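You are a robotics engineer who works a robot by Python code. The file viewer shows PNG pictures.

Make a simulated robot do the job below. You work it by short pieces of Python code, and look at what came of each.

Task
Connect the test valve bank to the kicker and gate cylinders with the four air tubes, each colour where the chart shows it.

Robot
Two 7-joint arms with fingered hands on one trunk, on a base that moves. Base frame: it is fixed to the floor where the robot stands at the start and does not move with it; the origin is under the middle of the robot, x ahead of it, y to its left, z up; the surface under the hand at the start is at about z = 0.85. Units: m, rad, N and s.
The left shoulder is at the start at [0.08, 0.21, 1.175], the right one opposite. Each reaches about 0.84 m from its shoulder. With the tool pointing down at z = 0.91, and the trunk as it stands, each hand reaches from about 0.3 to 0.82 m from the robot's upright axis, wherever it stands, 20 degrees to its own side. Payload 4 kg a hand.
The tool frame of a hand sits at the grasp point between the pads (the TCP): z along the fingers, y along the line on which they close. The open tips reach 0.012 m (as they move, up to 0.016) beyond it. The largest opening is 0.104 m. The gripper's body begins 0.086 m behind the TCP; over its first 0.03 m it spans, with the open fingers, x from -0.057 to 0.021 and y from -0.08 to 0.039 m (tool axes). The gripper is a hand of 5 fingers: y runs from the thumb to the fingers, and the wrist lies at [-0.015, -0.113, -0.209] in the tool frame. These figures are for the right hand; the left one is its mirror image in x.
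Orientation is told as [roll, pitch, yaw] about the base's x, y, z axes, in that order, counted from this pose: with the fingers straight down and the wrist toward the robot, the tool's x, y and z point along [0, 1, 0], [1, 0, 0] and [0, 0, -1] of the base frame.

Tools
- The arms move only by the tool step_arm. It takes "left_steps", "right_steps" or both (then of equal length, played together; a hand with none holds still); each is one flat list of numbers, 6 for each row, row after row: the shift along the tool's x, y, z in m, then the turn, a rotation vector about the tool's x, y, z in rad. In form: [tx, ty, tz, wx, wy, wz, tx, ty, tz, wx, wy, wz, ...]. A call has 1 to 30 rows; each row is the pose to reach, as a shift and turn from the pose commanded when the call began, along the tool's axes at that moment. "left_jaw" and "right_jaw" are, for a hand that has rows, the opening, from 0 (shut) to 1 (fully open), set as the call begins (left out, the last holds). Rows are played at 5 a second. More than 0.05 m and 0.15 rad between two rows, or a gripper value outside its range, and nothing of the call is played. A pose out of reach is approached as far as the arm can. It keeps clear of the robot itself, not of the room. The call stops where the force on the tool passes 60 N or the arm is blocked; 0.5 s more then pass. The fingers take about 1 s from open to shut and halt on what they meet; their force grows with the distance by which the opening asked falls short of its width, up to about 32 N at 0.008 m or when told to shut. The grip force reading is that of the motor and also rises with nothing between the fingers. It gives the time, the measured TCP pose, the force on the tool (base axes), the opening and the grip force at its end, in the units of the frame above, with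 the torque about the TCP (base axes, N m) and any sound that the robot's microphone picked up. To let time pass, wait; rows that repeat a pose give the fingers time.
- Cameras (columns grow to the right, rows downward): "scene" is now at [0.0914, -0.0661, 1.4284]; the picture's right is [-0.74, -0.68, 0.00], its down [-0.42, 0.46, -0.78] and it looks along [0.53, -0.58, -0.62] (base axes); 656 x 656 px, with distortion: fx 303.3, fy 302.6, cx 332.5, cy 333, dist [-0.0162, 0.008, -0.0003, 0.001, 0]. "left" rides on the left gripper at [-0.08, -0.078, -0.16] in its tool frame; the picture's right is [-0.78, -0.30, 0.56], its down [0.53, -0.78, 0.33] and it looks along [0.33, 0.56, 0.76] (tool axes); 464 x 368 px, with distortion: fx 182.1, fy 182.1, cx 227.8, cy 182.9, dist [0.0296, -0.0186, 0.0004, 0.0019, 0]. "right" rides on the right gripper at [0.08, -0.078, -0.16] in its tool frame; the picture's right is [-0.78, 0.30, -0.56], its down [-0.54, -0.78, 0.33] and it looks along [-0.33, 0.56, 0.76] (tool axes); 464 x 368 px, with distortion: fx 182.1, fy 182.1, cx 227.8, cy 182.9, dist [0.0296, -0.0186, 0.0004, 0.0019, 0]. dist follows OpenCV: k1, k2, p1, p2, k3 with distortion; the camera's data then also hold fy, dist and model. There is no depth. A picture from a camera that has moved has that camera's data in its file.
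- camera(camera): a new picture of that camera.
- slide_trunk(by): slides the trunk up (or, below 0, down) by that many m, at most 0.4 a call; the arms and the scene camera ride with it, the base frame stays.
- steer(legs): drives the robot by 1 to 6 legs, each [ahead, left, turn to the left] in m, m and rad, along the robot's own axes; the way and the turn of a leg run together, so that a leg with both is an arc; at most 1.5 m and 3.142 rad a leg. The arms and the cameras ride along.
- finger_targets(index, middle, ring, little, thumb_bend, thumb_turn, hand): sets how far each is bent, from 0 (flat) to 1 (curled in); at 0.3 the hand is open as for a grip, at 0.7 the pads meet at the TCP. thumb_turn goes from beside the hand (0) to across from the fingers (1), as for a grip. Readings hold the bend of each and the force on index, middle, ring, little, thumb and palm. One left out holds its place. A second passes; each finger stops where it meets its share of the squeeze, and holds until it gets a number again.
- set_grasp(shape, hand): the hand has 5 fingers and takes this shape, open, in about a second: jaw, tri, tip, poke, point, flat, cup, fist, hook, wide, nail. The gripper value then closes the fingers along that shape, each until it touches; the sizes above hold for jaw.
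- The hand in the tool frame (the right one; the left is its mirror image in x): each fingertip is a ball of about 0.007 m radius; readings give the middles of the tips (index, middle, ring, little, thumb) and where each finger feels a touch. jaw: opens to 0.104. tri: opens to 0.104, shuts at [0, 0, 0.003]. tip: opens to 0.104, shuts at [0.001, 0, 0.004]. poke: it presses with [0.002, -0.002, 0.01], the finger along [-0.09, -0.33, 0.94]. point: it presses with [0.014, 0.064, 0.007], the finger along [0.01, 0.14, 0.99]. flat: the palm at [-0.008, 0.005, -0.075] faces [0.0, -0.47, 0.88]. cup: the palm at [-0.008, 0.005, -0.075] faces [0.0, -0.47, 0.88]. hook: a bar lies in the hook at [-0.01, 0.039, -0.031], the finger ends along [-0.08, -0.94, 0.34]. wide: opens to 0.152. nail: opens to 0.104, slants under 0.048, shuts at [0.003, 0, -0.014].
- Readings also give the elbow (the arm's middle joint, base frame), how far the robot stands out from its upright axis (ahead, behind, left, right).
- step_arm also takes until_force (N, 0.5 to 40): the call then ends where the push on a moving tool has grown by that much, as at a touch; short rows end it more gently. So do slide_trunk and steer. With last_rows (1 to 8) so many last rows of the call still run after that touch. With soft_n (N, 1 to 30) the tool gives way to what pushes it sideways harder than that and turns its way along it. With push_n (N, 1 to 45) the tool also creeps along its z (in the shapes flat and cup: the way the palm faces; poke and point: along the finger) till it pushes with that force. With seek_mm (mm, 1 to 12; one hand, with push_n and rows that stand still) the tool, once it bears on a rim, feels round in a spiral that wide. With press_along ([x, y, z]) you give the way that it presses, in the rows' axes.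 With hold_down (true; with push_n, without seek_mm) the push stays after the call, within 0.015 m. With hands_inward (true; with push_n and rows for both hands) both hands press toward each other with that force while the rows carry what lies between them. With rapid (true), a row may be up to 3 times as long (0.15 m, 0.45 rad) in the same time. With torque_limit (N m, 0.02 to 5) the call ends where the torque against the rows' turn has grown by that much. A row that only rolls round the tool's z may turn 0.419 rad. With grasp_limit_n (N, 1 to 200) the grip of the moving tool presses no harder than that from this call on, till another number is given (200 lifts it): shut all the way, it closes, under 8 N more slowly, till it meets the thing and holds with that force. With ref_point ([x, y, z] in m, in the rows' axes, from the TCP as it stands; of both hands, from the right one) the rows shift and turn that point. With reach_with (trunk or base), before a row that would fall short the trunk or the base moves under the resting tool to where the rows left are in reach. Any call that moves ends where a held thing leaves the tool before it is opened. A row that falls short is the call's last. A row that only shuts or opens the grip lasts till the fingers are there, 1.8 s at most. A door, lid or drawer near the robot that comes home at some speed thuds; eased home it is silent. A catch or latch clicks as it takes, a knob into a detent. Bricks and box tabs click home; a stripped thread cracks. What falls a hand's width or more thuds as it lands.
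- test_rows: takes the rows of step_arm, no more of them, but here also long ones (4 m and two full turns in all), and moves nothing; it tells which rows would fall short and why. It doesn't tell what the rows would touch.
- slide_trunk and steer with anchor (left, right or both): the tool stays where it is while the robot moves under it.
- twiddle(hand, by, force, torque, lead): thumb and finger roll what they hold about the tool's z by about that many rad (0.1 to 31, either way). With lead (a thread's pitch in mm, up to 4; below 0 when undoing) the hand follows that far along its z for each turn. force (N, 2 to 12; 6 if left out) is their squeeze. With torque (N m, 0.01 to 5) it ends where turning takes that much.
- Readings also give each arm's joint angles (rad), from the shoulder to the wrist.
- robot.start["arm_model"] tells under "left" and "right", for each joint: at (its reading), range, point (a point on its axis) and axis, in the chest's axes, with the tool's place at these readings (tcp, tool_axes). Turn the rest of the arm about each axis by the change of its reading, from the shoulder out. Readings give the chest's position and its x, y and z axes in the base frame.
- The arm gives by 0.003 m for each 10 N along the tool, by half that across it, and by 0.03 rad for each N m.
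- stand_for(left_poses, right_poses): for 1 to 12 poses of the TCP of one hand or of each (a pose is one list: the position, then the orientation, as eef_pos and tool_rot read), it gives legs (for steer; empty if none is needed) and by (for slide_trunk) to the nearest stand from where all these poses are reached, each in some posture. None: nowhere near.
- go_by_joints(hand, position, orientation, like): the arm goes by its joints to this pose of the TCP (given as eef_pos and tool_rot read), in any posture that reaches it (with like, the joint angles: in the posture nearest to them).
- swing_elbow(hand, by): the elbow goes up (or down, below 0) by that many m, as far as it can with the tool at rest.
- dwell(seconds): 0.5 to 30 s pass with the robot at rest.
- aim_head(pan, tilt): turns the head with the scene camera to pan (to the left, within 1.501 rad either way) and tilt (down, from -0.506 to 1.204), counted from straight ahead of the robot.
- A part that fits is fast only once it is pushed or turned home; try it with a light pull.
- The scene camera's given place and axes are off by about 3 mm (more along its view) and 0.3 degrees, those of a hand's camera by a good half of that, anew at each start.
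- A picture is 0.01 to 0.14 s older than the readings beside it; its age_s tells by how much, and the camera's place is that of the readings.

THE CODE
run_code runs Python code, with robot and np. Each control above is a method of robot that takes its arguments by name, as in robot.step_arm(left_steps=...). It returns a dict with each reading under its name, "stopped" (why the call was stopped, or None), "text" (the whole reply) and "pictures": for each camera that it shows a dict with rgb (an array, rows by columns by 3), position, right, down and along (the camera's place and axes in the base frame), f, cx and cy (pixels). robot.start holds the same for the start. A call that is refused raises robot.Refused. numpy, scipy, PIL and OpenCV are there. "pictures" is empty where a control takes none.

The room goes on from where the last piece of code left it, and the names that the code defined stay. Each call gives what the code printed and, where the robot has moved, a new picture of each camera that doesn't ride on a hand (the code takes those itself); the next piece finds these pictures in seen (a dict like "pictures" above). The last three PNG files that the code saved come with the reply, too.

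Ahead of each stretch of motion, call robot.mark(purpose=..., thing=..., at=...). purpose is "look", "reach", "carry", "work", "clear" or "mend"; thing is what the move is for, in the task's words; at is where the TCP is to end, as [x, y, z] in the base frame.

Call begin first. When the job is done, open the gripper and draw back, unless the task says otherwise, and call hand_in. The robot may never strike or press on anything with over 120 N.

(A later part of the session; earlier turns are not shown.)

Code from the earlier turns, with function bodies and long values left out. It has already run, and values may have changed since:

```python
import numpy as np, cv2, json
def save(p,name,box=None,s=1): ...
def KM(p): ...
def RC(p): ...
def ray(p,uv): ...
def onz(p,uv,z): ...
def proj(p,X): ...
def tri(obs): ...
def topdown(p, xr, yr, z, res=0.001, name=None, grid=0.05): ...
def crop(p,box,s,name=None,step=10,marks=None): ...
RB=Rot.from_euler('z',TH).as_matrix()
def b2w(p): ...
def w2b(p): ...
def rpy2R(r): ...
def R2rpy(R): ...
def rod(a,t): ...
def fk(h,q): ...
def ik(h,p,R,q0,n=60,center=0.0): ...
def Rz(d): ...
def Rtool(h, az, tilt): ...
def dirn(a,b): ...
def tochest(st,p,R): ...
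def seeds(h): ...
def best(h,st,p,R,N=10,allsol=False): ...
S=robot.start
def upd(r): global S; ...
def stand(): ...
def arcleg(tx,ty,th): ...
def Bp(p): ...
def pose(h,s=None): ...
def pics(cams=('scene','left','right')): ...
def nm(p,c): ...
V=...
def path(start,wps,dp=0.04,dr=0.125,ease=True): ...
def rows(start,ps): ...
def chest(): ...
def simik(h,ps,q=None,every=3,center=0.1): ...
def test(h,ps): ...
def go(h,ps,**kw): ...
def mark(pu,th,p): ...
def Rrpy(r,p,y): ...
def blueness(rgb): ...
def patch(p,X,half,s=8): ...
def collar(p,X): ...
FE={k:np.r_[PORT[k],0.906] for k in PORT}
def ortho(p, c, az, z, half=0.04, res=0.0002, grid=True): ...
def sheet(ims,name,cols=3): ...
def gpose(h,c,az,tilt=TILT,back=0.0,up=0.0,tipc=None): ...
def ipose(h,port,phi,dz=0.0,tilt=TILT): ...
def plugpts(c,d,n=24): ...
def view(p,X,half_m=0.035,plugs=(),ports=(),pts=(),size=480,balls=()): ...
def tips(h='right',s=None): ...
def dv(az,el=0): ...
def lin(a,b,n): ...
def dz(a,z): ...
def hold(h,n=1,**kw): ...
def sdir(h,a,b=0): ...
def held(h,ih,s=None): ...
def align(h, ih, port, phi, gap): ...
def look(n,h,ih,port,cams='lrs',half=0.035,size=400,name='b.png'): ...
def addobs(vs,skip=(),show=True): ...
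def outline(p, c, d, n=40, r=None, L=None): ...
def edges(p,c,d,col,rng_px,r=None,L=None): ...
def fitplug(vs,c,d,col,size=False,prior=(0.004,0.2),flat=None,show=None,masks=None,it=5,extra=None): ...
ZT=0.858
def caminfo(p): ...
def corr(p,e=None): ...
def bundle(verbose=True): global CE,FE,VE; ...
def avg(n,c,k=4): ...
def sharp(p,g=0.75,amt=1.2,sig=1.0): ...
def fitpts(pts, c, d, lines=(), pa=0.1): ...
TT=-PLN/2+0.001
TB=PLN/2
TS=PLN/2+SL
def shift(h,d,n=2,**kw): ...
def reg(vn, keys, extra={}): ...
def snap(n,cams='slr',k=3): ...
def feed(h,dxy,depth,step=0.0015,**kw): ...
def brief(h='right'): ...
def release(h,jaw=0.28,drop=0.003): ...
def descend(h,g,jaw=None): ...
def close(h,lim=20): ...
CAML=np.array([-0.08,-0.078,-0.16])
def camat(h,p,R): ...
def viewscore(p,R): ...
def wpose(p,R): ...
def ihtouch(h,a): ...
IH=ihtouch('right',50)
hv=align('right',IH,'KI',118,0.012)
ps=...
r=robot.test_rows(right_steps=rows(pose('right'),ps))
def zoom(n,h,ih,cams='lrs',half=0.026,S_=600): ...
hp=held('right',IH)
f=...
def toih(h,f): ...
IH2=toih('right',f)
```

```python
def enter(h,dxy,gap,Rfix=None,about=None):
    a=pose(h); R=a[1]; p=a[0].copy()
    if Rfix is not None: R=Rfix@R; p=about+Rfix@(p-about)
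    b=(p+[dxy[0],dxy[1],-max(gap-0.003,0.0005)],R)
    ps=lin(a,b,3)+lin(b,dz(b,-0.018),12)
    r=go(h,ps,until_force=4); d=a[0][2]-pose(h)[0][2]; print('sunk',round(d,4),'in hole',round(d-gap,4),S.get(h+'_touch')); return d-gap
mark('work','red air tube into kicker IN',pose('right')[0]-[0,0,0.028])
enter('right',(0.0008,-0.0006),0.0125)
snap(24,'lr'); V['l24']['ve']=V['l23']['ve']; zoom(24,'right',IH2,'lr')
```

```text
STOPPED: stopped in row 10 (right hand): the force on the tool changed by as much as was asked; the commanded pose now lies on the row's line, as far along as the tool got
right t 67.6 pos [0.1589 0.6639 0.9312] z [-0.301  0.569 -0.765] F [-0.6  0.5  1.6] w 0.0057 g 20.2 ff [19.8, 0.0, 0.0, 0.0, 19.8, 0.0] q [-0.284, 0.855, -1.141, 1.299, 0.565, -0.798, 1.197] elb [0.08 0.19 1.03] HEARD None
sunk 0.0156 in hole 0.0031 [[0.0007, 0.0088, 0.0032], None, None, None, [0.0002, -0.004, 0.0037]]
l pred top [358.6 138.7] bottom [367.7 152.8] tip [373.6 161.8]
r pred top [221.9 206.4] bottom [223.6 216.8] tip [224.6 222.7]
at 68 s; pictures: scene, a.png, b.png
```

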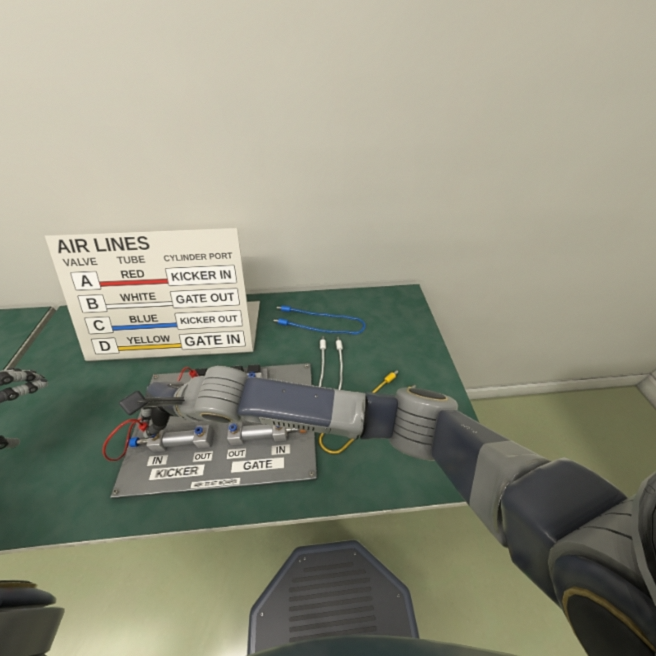

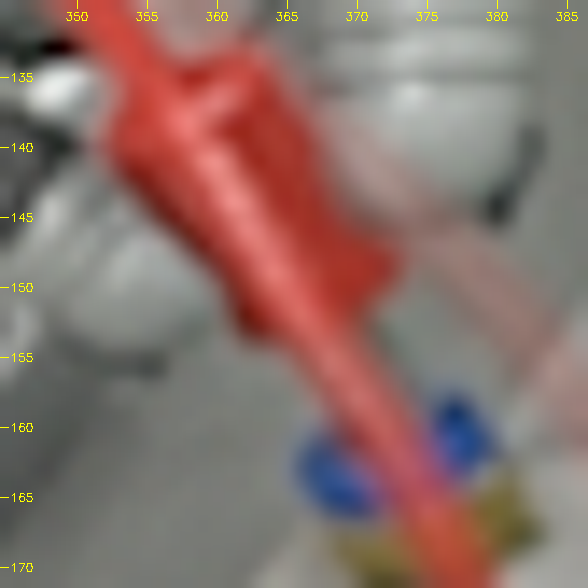

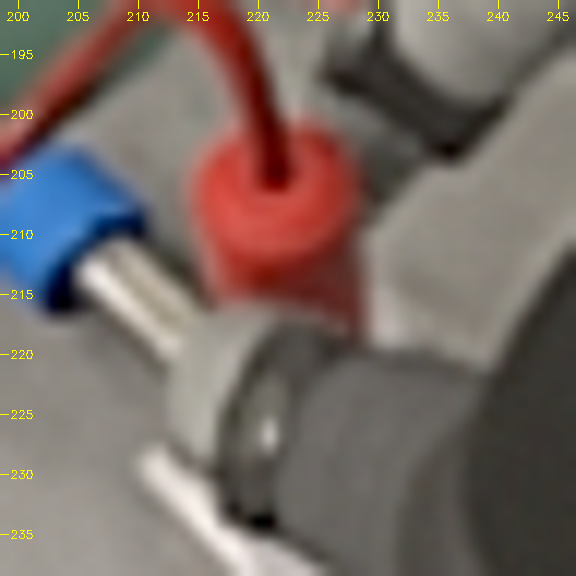

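```python
snap(24,'slr'); V['l24']['ve']=V['l23']['ve']; reg('l24',['KO','GO','GI']); reg('r24',['KO']); reg('s24',['KO','GO'])
zoom(24,'right',IH2,'lrs',half=0.03)
for c in 'lrs': print(c,'hole',proj(corr(V[c+'24']),np.r_[FE['KI'][:2],0.906])[0].round(1))
```

```text
l24 ['KO', 'GO', 'GI'] [-0.1 -0.  -0.   0.1  0.1 -0.1] [-0.8 -0.1  0.1 -2.2 -0.5  0.6]
r24 ['KO'] [-0. -0.] [-0.6 -0.3  0.4 -0.6  0.8 -0.2]
s24 ['KO', 'GO'] [ 0.1  0.  -0.1  0. ] [ 0.   0.1  0.   0.1 -0.   0.1]
l pred top [358.8 138.3] bottom [367.9 152.4] tip [373.7 161.4]
r pred top [222.6 206.9] bottom [224.3 217.3] tip [225.3 223.2]
s pred top [143.  425.1] bottom [148.7 430.5] tip [152.2 433.9]
l hole [372.2 160. ]
r hole [224.7 221.6]
s hole [151.1 433.2]
at 68 s; pictures: a.png, b.png, c.png
```

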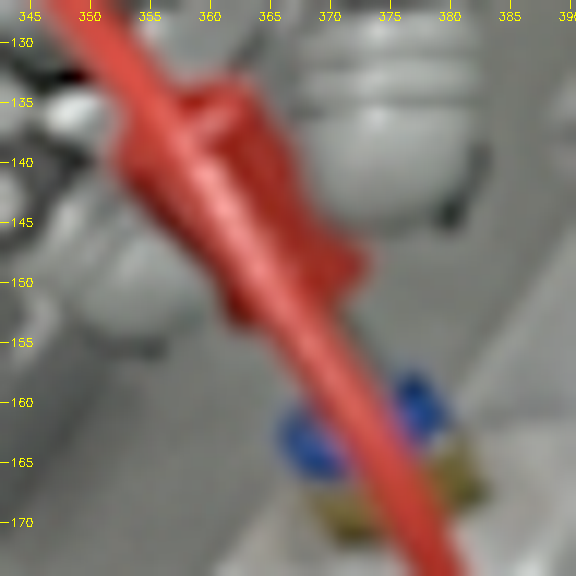

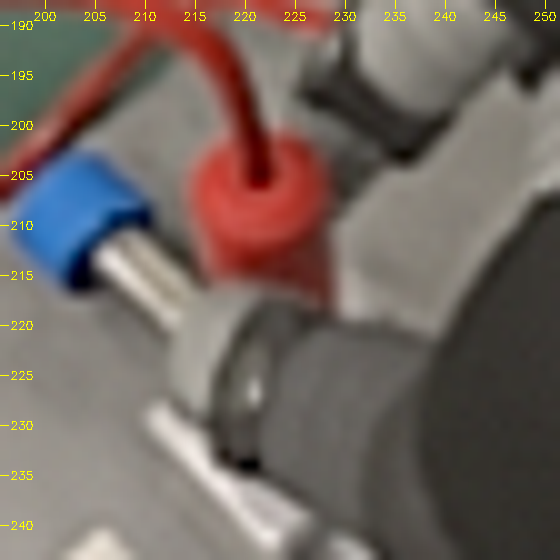

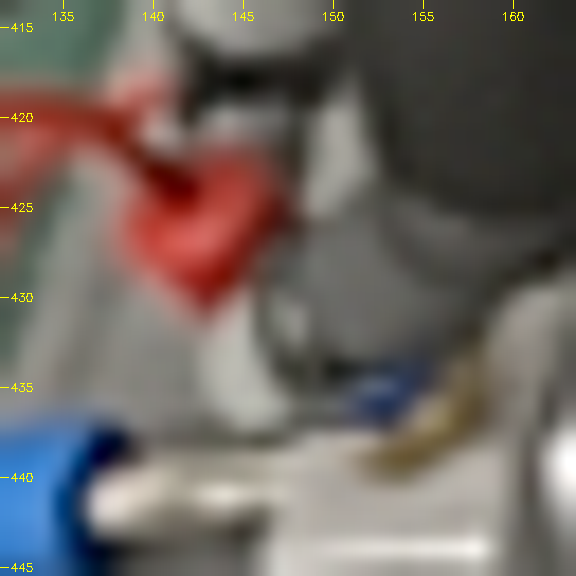

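```python
hp=held('right',IH2)
f=fitpts([('r24',TT,(221.6,206.3)),('l24',TT,(357.6,136.6)),('s24',TT,(142.6,425.3)),('l24',TB,(367.2,151.0))],*hp,lines=[('r24',(223.0,216)),('l24',(372.9,160.2))])
tip=f[0]+f[1]*TS; print(f,'tip',tip,FE['KI'])
d=FE['KI'][:2]-tip[:2]; print(d)
if np.linalg.norm(d)<0.003:
    a=pose('right'); b=(a[0]+[d[0],d[1],0.0015],a[1])
    go('right',[b,b]+lin(b,dz(b,-0.015),10),until_force=4); print('sunk',a[0][2]-pose('right')[0][2])
    snap(25,'lr'); V['l25']['ve']=V['l24']['ve']; zoom(25,'right',IH2,'lr')
```

```text
res [ 0.2 -0.4  0.7 -0.  -0.5 -0.5  0.1  0.2  0.1  0. ]
(array([0.15946508, 0.66843539, 0.9331943 ]), array([-0.01885157,  0.03712404, -0.99913284])) tip [0.15894195 0.66946558 0.90546836] [0.1599599  0.66898518 0.90345666]
[ 0.00101795 -0.0004804 ]
STOPPED: stopped in row 7 (right hand): the force on the tool changed by as much as was asked; the commanded pose now lies on the row's line, as far along as the tool got
right t 69.8 pos [0.1597 0.6637 0.9324] z [-0.301  0.569 -0.765] F [0.7 0.6 0.3] w 0.0057 g 20.1 ff [19.7, 0.0, 0.0, 0.0, 19.9, 0.1] q [-0.283, 0.853, -1.138, 1.299, 0.567, -0.798, 1.19] elb [0.08 0.19 1.03] HEARD None
sunk -0.0011999999999999789
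l pred top [357.8 137.6] bottom [366.9 151.7] tip [372.7 160.7]
r pred top [220.8 206.4] bottom [222.7 216.9] tip [223.7 222.8]
at 70 s; pictures: scene, a.png, b.png
```

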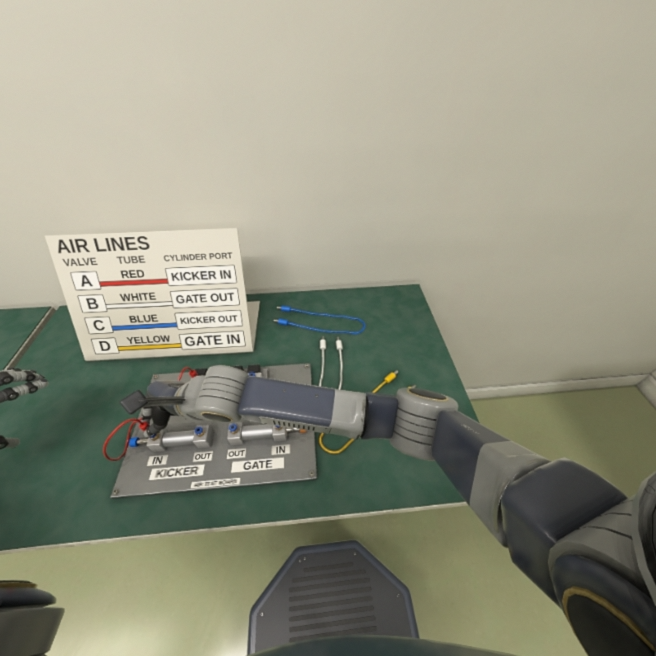

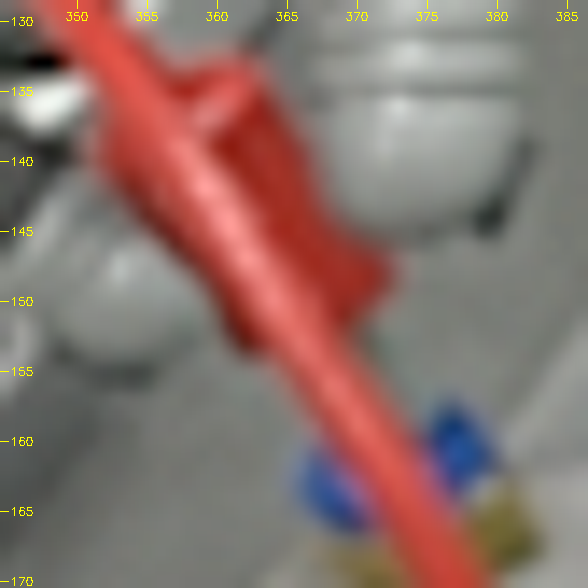

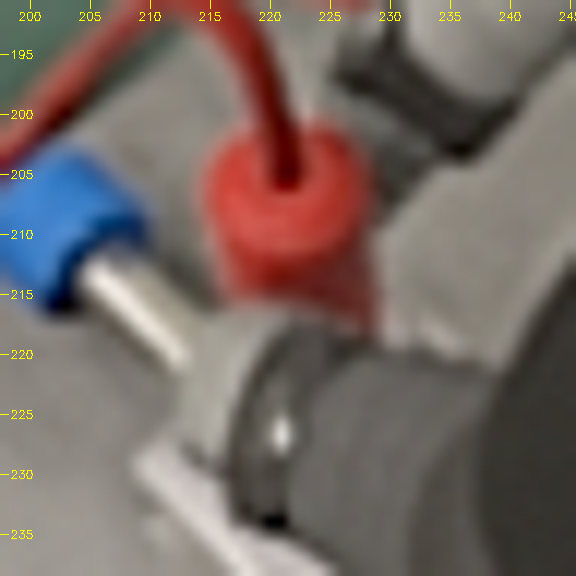

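```python
def down(h): return [float(v) for v in pose(h)[1].T@np.array([0,0,-1.])]
a=pose('right')
hold('right',2,push_n=7,seek_mm=3,press_along=down('right'),grasp_limit_n=28); print(pose('right')[0]-a[0],S.get('right_touch'))
snap(26,'lr'); V['l26']['ve']=V['l24']['ve']; zoom(26,'right',IH2,'lr')
```

```text
STOPPED: stopped in row 2 (right hand): it sank and bears again, or is held from two sides; the commanded pose is now the measured one
right t 76.2 pos [0.1598 0.6656 0.924 ] z [-0.302  0.581 -0.756] F [-0.2  0.2  0.9] w 0.0056 g 28.0 ff [26.3, 0.1, 0.0, 0.0, 26.8, 0.0] q [-0.29, 0.831, -1.126, 1.274, 0.564, -0.757, 1.169] elb [0.08 0.19 1.02] HEARD None
[ 6.88840996e-05  1.87756624e-03 -8.40000000e-03] [[0.0007, 0.0102, 0.0035], None, None, None, [0.0016, -0.0037, 0.0027]]
l pred top [360.3 143.5] bottom [369.2 157.6] tip [374.8 166.6]
r pred top [221.1 206.4] bottom [223.  216.9] tip [224.1 222.8]
at 76 s; pictures: scene, a.png, b.png
```

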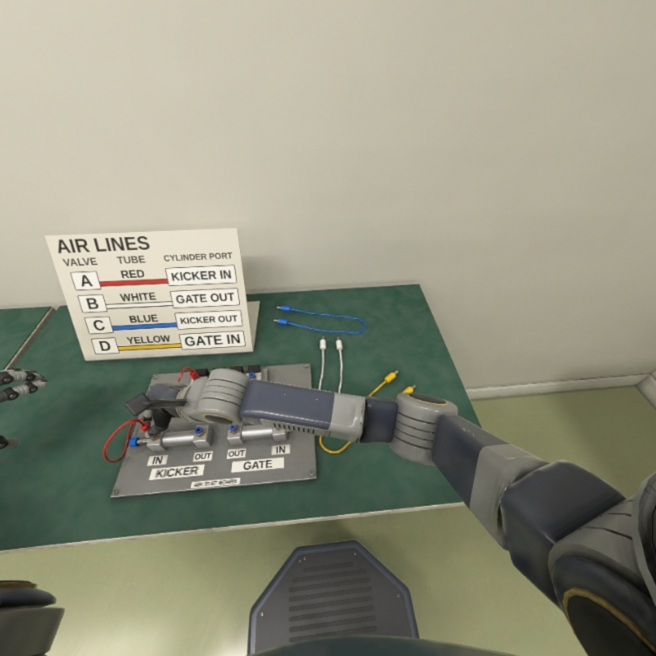

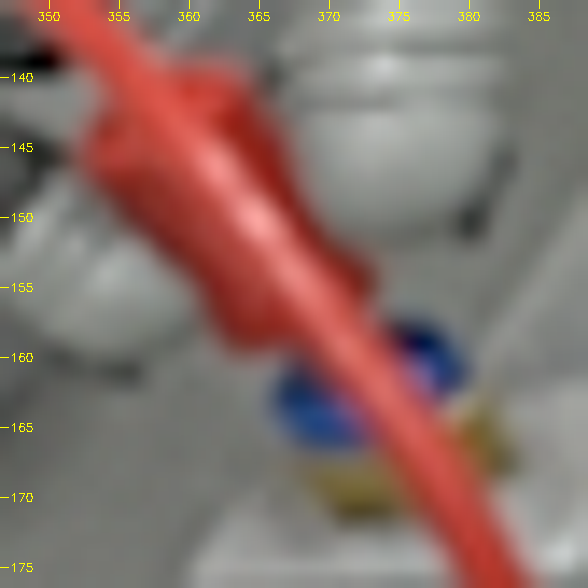

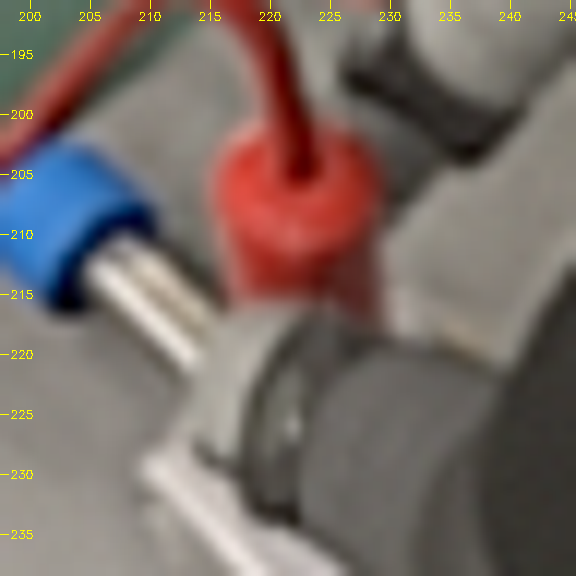

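```python
snap(26,'slr'); reg('l26',['KO','GO','GI']); reg('r26',['KO']); reg('s26',['KO','GO'])
hp=held('right',IH2)
zoom(26,'right',IH2,'lrs',half=0.03)
for c in 'lrs': print(c,'hole',proj(corr(V[c+'26']),np.r_[FE['KI'][:2],0.906])[0].round(1))
f=fitpts([('r26',TT,(222.4,206.2)),('l26',TT,(358.3,142.5)),('l26',TB,(367.4,156.5))],*hp,lines=[('r26',(223.4,216))])
print(f,'tip',f[0]+f[1]*TS,FE['KI'])
```

```text
l26 ['KO', 'GO', 'GI'] [ 0.   0.  -0.3  0.1  0.2 -0.2] [-1.   0.1  0.1 -2.5 -0.6  0.7]
r26 ['KO'] [-0. -0.] [-0.7 -0.7  0.6 -1.1  0.9 -0.1]
s26 ['KO', 'GO'] [-0.   0.2  0.1 -0.3] [ 0.1 -0.1  0.  -0.2 -0.1  0.1]
l pred top [360.4 143.4] bottom [369.2 157.5] tip [374.8 166.5]
r pred top [221.9 207.4] bottom [223.7 217.8] tip [224.8 223.7]
s pred top [144.  426.4] bottom [149.4 431.8] tip [152.8 435.1]
l hole [372.3 159.9]
r hole [224.2 221.1]
s hole [151.1 433.3]
res [ 0.1 -0.5  0.4 -0.2  0.2  0.2  0.1]
(array([0.16199901, 0.67001839, 0.92557245]), array([-0.0277128 ,  0.05795857, -0.99793427])) tip [0.16122998 0.67162674 0.89787977] [0.1599599  0.66898518 0.90345666]
at 76 s; pictures: a.png, b.png, c.png
```

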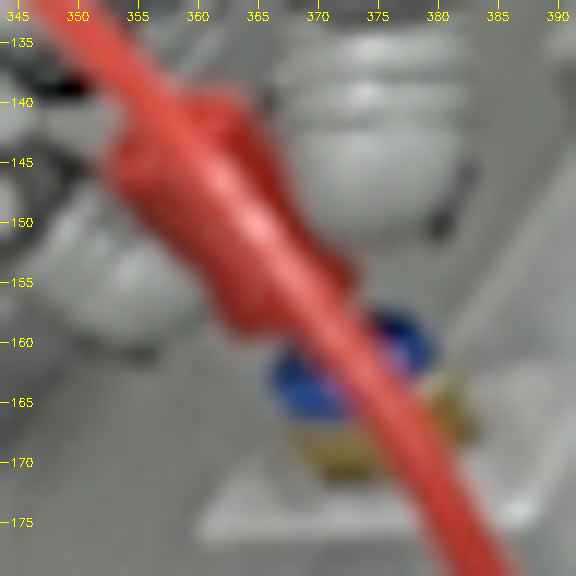

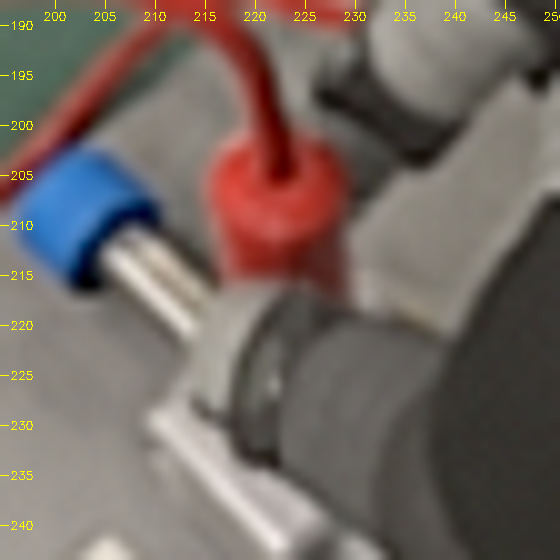

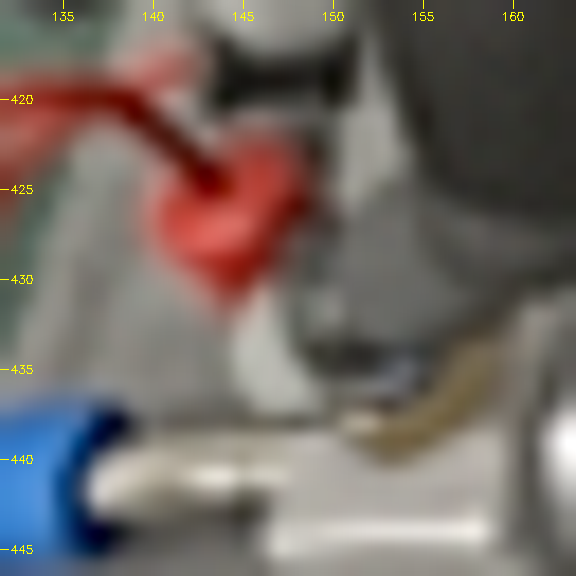

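```python
def press(h,dxy,depth=0.019,n=12,lim=30):
    a=pose(h); r=go(h,lin(a,(a[0]+[dxy[0],dxy[1],-depth],a[1]),n),until_force=lim,grasp_limit_n=30); print('sunk',round(a[0][2]-pose(h)[0][2],4),S.get(h+'_touch')); return r
press('right',(-0.0014,-0.0022))
snap(27,'lr'); V['l27']['ve']=V['l26']['ve']; zoom(27,'right',IH2,'lr')
```

```text
right t 78.9 pos [0.1602 0.6654 0.9148] z [-0.301  0.594 -0.746] F [-3.8 -1.7 16. ] w 0.0061 g 30.5 ff [29.7, 0.1, 0.0, 0.1, 33.1, 0.0] q [-0.288, 0.806, -1.126, 1.255, 0.557, -0.712, 1.152] elb [0.07 0.19 1.02] HEARD snap
sunk 0.0092 [[0.0014, 0.0094, 0.0032], None, None, None, [0.0012, -0.0055, 0.0035]]
l pred top [362.  150.4] bottom [370.5 164.4] tip [375.9 173.3]
r pred top [222.  206.7] bottom [223.8 217. ] tip [224.8 222.9]
at 79 s; pictures: scene, a.png, b.png
```

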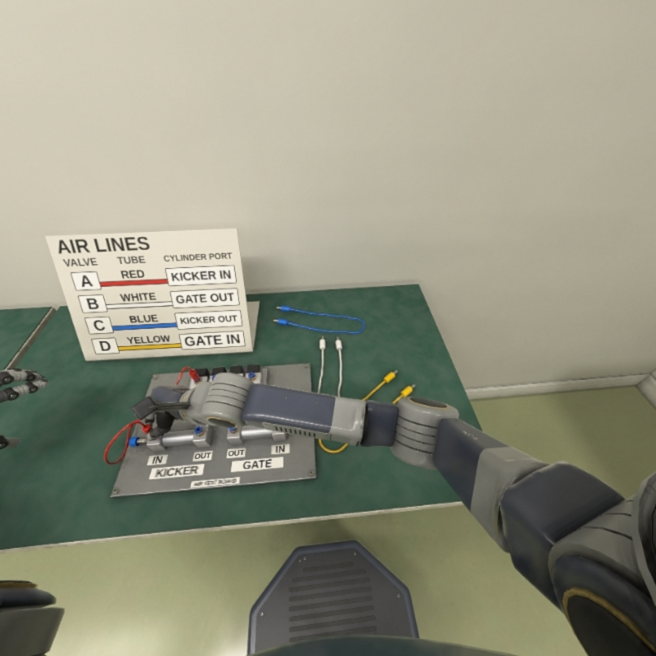

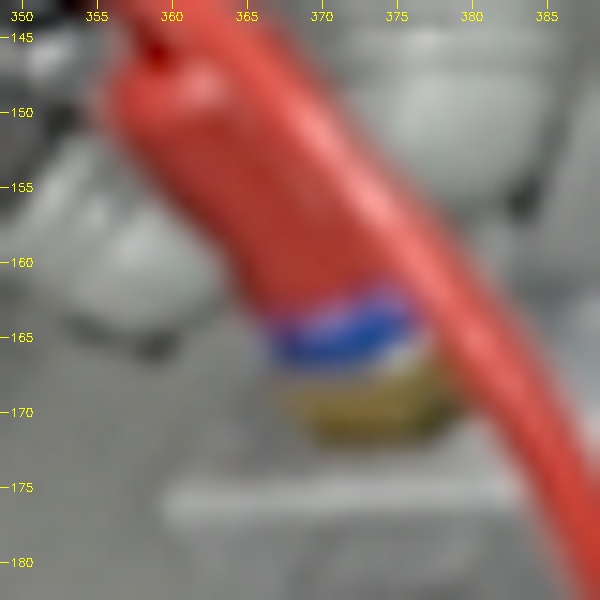

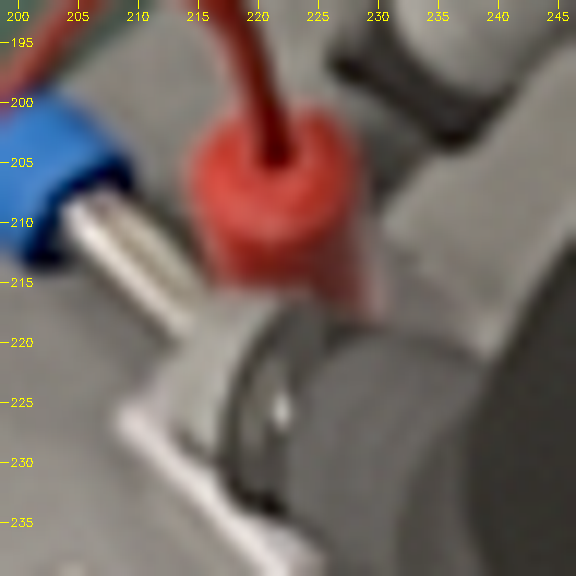

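```python
def pull(h,dxy=(0.0005,0.0008)):
    F=(np.array(S[h+'_wrist_force'])@RB)[2]; up=max(F,0)*0.00075+0.0042
    shift(h,(dxy[0],dxy[1],up),5); print(S.get(h+'_touch'))
pull('right')
snap(28,'l'); V['l28']['ve']=V['l26']['ve']; zoom(28,'right',IH2,'l')
c=onz(corr(V['s22']),(322.3,343.5),ZT); fw1=fitplug(['r22','s22','r18','r19'],c,dv(-3),'white',flat=ZT,show='b.png'); print(fw1)
c=onz(corr(V['s22']),(337.8,344),ZT); fw2=fitplug(['r22','s22'],c,dv(6),'white',flat=ZT,show='c.png'); print(fw2)
```

```text
right t 80.1 pos [0.1589 0.6667 0.9179] z [-0.305  0.58  -0.756] F [-1.6  0.4 -4.5] w 0.0059 g 30.0 ff [27.9, 0.0, 0.1, 0.0, 28.8, 0.0] q [-0.297, 0.817, -1.119, 1.267, 0.553, -0.754, 1.164] elb [0.07 0.19 1.02] HEARD None
[[0.0005, 0.0087, 0.0039], None, None, None, [-0.0014, -0.0048, 0.003]]
l pred top [363.8 148.2] bottom [372.7 162.2] tip [378.4 171.2]
(array([0.38816123, 0.3221035 , 0.8589087 ]), array([ 0.9959425 , -0.05332152, -0.07249381]))
(array([0.38334681, 0.28011407, 0.85614504]), array([ 0.99945126,  0.01397775, -0.03003013]))
at 80 s; pictures: scene, a.png, b.png, c.png
```

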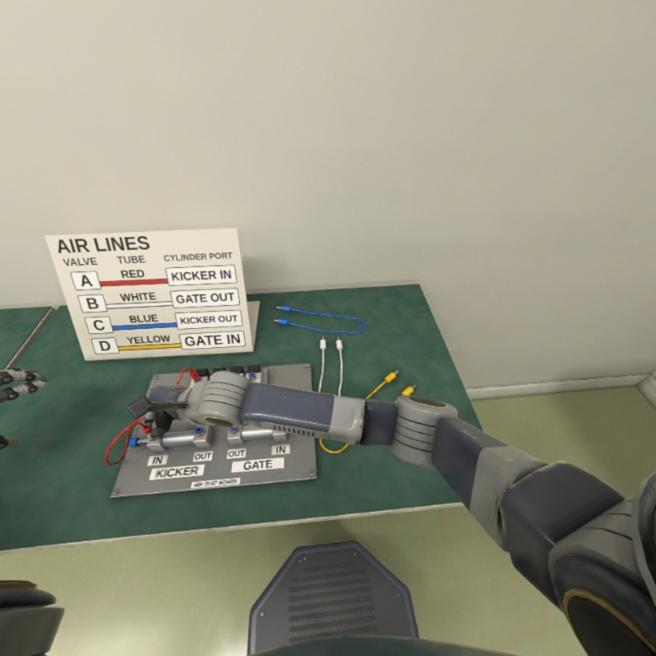

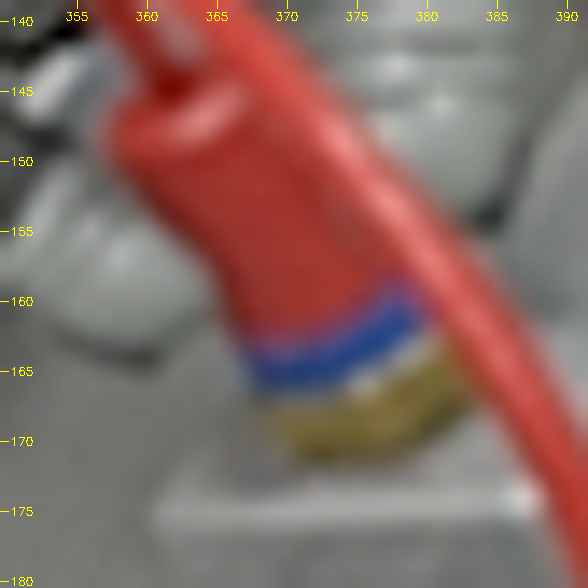

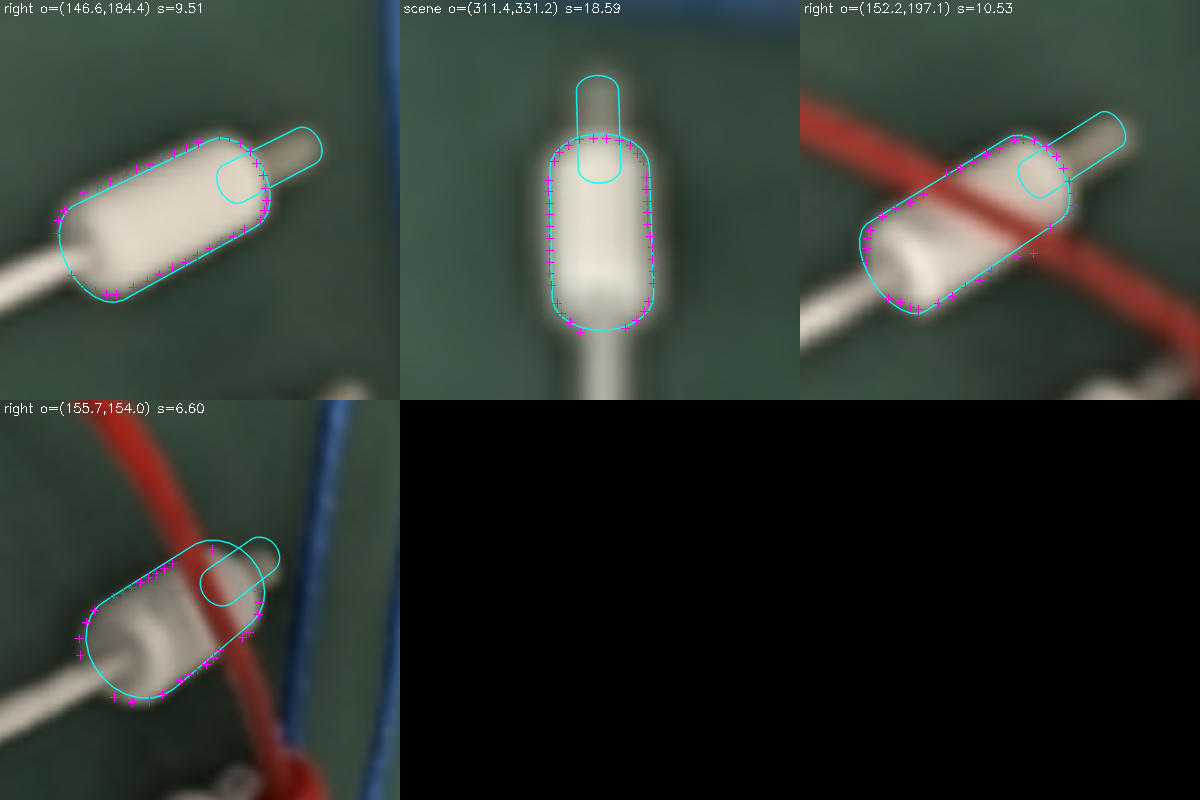

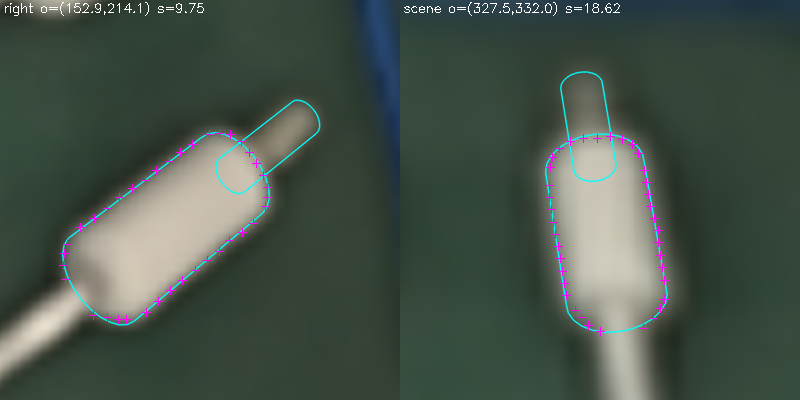

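```python
CAMR=np.array([0.08,-0.078,-0.16])
def camtrace(h,ps,every=3):
    cam=CAMR if h=='right' else CAML
    print('cam',[tuple((p+R@cam).round(2).tolist()) for p,R in ps[::every]+ps[-1:]])
a=pose('right'); mark('clear','red air tube',a[0]-0.04*a[1][:,2])
release('right',0.25,0.002)
a=pose('right')
c3=np.array([0.3885,0.3212,0.858]); az3=-3
pre=gpose('right',c3,az3,back=0.015,up=0.02)
mark('reach','white air tube',gpose('right',c3,az3)[0])
ps=path(a,[(a[0]-0.035*a[1][:,2]+[0,0,0.01],a[1]),(np.array([0.29,0.43,1.0]),Rtool('right',-32,5)),pre]); print(len(ps)); simik('right',ps,every=5); camtrace('right',ps)
go('right',ps)
snap(29,'slr'); 
sheet([view(sharp(V['r29']),c3+[0,0,0.01],0.05,size=600,balls=tips(),plugs=[(c3,dv(az3))])],'b.png',1); save(V['l29'],'a.png',s=2)
```

```text
right t 81.1 pos [0.1602 0.6661 0.9189] z [-0.303  0.584 -0.753] F [0.2 0.3 0. ] w 0.0257 g 0.2 ff [0.0, 0.1, 0.0, 0.1, 0.0, 0.0] q [-0.293, 0.815, -1.117, 1.267, 0.555, -0.747, 1.159] elb [0.07 0.19 1.02] HEARD None
17
0 err 0.0000 mg 1.22 [-0.26  0.83 -1.11  1.31  0.59 -0.79  1.14] elb [0.07 0.18 1.03] wr [0.13 0.47 1.08]
5 err 0.0000 mg 0.89 [ 0.08  1.09 -1.2   1.49  0.93 -1.12  0.54] elb [0.12 0.11 1.09] wr [0.2  0.38 1.18]
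10 err 0.0000 mg 0.90 [ 0.34  1.19 -1.32  1.56  0.95 -1.1  -0.06] elb [0.12 0.03 1.12] wr [0.22 0.31 1.19]
15 err 0.0000 mg 0.98 [ 0.65  0.95 -1.58  1.51  0.72 -0.56 -0.74] elb [ 0.05 -0.02  1.06] wr [0.22 0.22 1.06]
16 err 0.0000 mg 0.96 [ 0.67  0.92 -1.6   1.48  0.73 -0.49 -0.84] elb [ 0.04 -0.02  1.05] wr [0.22 0.22 1.04]
cam [(0.12, 0.58, 1.11), (0.14, 0.53, 1.15), (0.16, 0.46, 1.16), (0.17, 0.4, 1.14), (0.17, 0.33, 1.07), (0.19, 0.26, 0.96), (0.2, 0.25, 0.94)]
right t 85.0 pos [0.3746 0.3208 0.8906] z [ 0.742 -0.039 -0.669] F [0.  0.2 0.7] w 0.0278 g 0.1 ff [0.0, 0.1, 0.0, 0.0, 0.0, 0.1] q [0.667, 1.014, -1.702, 1.497, 0.667, -0.445, -0.665] elb [ 0.05 -0.03  1.08] HEARD None
at 85 s; pictures: scene, b.png, a.png
```

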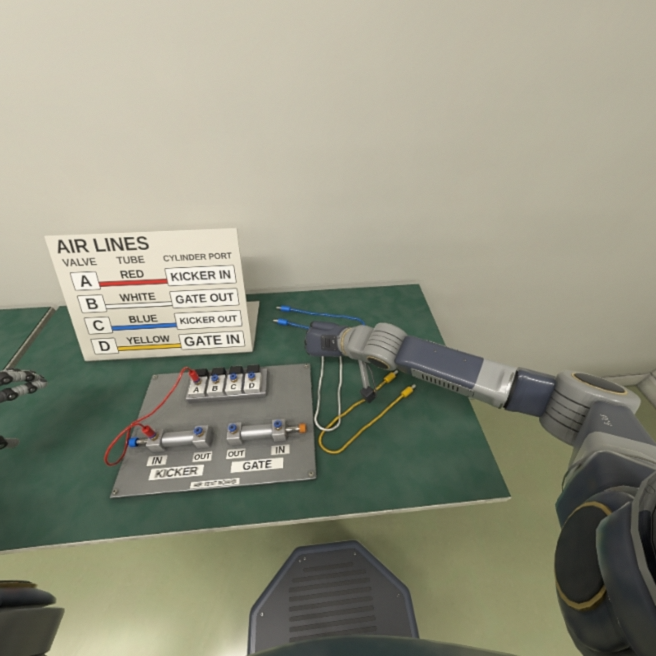

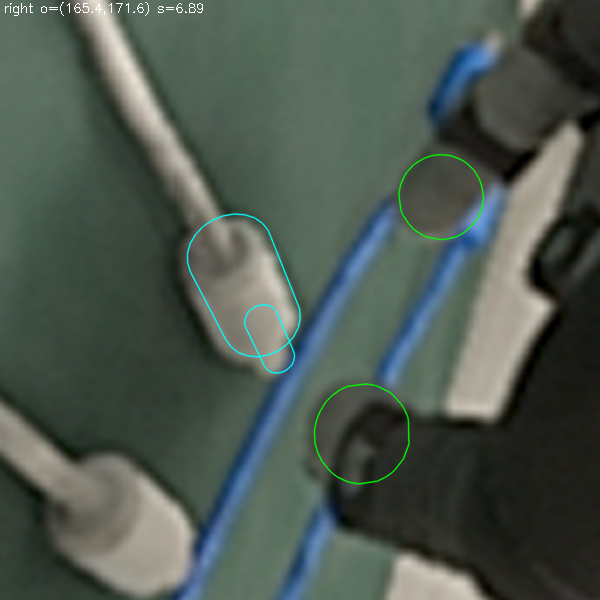

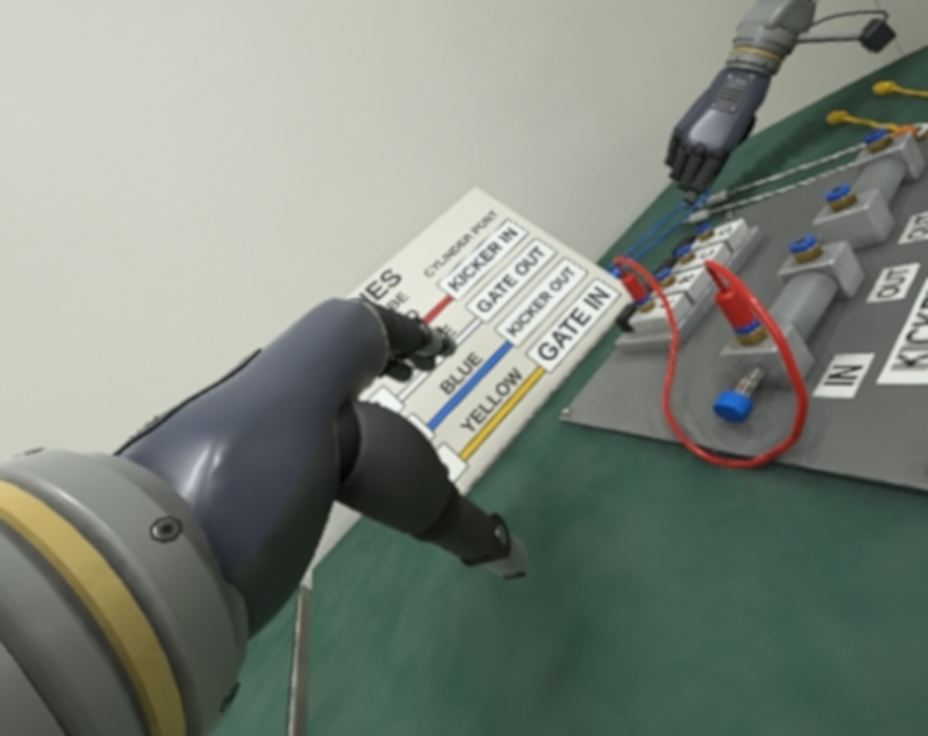

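```python
descend('right',gpose('right',c3,az3))
snap(30,'r',0)
if abs(np.mean(tips('right'),0)[2]-0.858)<0.003:
    close('right')
snap(31,'r',1)
sheet([view(sharp(V[v]),c3,0.04,size=600) for v in ('r30','r31')],'b.png',2)
```

```text
STOPPED: stopped in row 10 (right hand): the force on the tool changed by as much as was asked; the commanded pose now lies on the row's line, as far along as the tool got
right t 88.0 pos [0.3873 0.3211 0.8602] z [ 0.741 -0.044 -0.67 ] F [ 0.1 -0.7  1.1] w 0.0254 g 0.0 ff [0.0, 0.0, 0.0, 0.0, 0.6, 0.0] q [0.625, 0.981, -1.716, 1.377, 0.674, -0.358, -0.688] elb [ 0.05 -0.02  1.07] HEARD None
[[0.3917 0.3411 0.8577]
 [0.3882 0.3013 0.8586]] [None, None, None, None, [0.0028, -0.0242, 0.0118]]
right t 89.3 pos [0.3874 0.3213 0.8603] z [ 0.741 -0.042 -0.67 ] F [-0.8  0.2  1.2] w 0.0098 g 9.5 ff [9.9, 0.0, 0.1, 0.1, 8.5, 0.0] q [0.625, 0.983, -1.716, 1.377, 0.675, -0.356, -0.688] elb [ 0.05 -0.02  1.07] HEARD None
[[0.0011, 0.0085, 0.0052], None, None, None, [0.0003, -0.0066, 0.0032]] [0.0007, 0.012, 0.0038] [-0.0006, -0.0122, 0.0035]
at 89 s; pictures: scene, b.png
```

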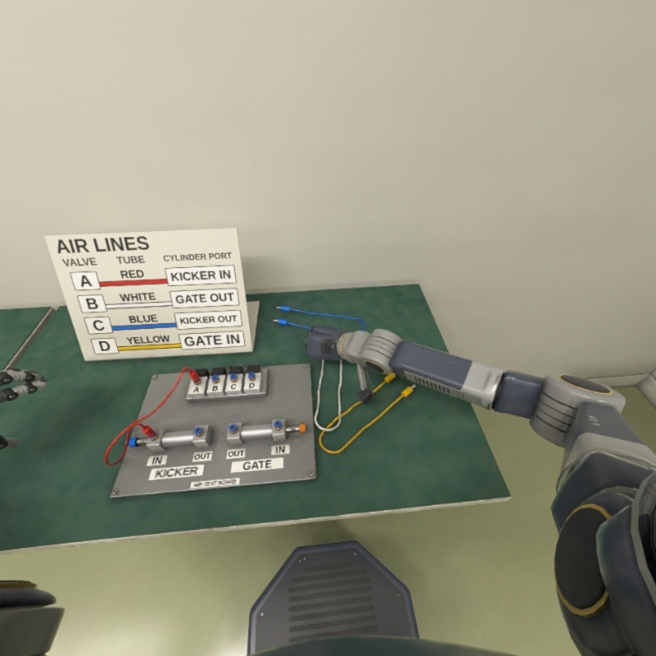

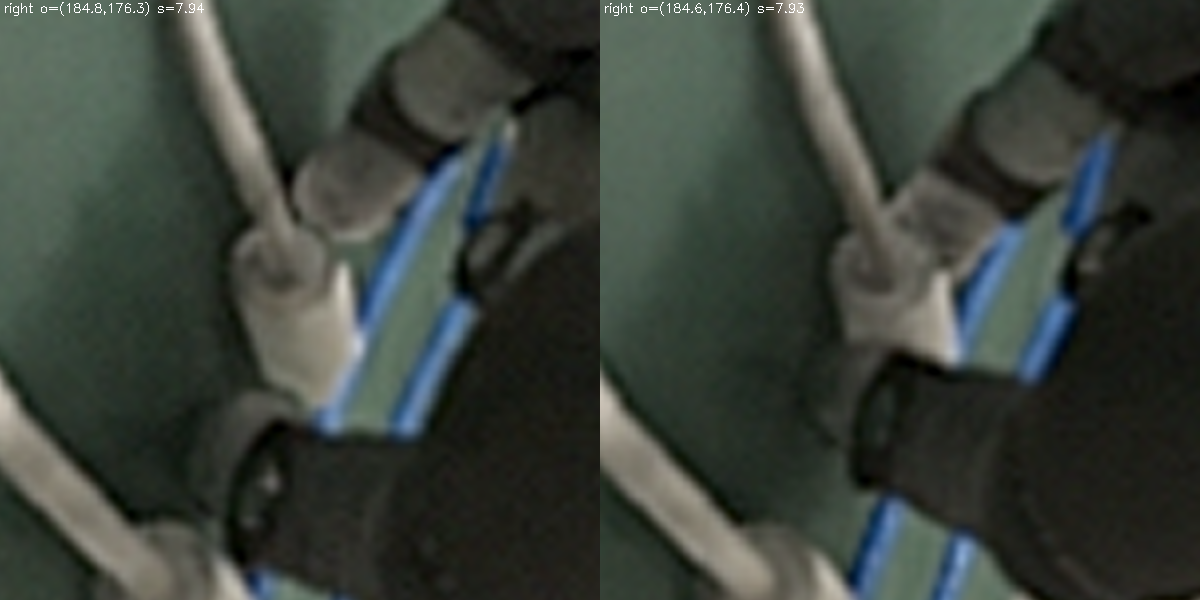

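```python
IH=ihtouch('right',48); a=pose('right')
hv=align('right',IH,'B',112,0.008)
mark('carry','white air tube',hv[0])
ps=path(a,[(a[0]+[-0.003,0.003,0.035],a[1]),(np.array([0.33,0.43,1.0]),Rtool('right',-38,0)),(hv[0]+[0.002,-0.012,0.04],Rtool('right',-66,-38)),dz(hv,0.012),hv]); print(len(ps)); simik('right',ps,every=6); camtrace('right',ps)
go('right',ps); print(S.get('right_touch'))
IH=ihtouch('right',48)
snap(32); reg('l32',['KO','GO','GI']); reg('s32',['GI','GO','KO']); reg('r32',['D','KO'])
look(32,'right',IH,'B'); save(V['l32'],'a.png',s=2); save(V['r32'],'c.png',s=2)
```

```text
18
0 err 0.0000 mg 0.89 [ 0.64  0.99 -1.68  1.42  0.71 -0.41 -0.72] elb [ 0.06 -0.02  1.07] wr [0.23 0.22 1.03]
6 err 0.0000 mg 0.91 [ 0.31  1.13 -1.22  1.45  0.91 -1.1  -0.17] elb [0.11 0.04 1.1 ] wr [0.26 0.3  1.19]
12 err 0.0000 mg 0.88 [ 0.1   1.08 -1.06  1.33  0.98 -1.13  0.44] elb [0.12 0.1  1.08] wr [0.26 0.35 1.19]
17 err 0.0000 mg 1.19 [-0.01  0.83 -1.01  1.27  0.83 -0.81  0.81] elb [0.08 0.13 1.02] wr [0.23 0.38 1.09]
cam [(0.21, 0.25, 0.93), (0.2, 0.3, 1.03), (0.2, 0.37, 1.12), (0.22, 0.42, 1.16), (0.22, 0.46, 1.17), (0.22, 0.48, 1.16), (0.23, 0.49, 1.12)]
right t 93.5 pos [0.2775 0.5638 0.9457] z [-0.248  0.619 -0.745] F [-0.8  0.  -0.2] w 0.0107 g 8.8 ff [7.2, 0.1, 0.1, 0.0, 7.4, 0.0] q [0.03, 0.881, -1.126, 1.283, 0.862, -0.773, 0.873] elb [0.09 0.12 1.04] HEARD None
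[[0.0019, 0.007, 0.0039], None, None, None, [0.0008, -0.0069, 0.0022]]
l32 ['KO', 'GO', 'GI'] [-0.  -0.  -0.   0.1  0.1 -0.1] [-0.2  0.3 -0.1 -1.  -1.1 -0.2]
s32 ['GI', 'GO', 'KO'] [-0.  -0.   0.  -0.   0.   0.1] [ 0.   0.1  0.   0.2 -0.1  0.1]
r32 ['D', 'KO'] [-0.  -0.   0.   0.1] [-0.   0.3 -0.2  0.6  1.   2. ]
at 94 s; pictures: scene, b.png, a.png, c.png
```

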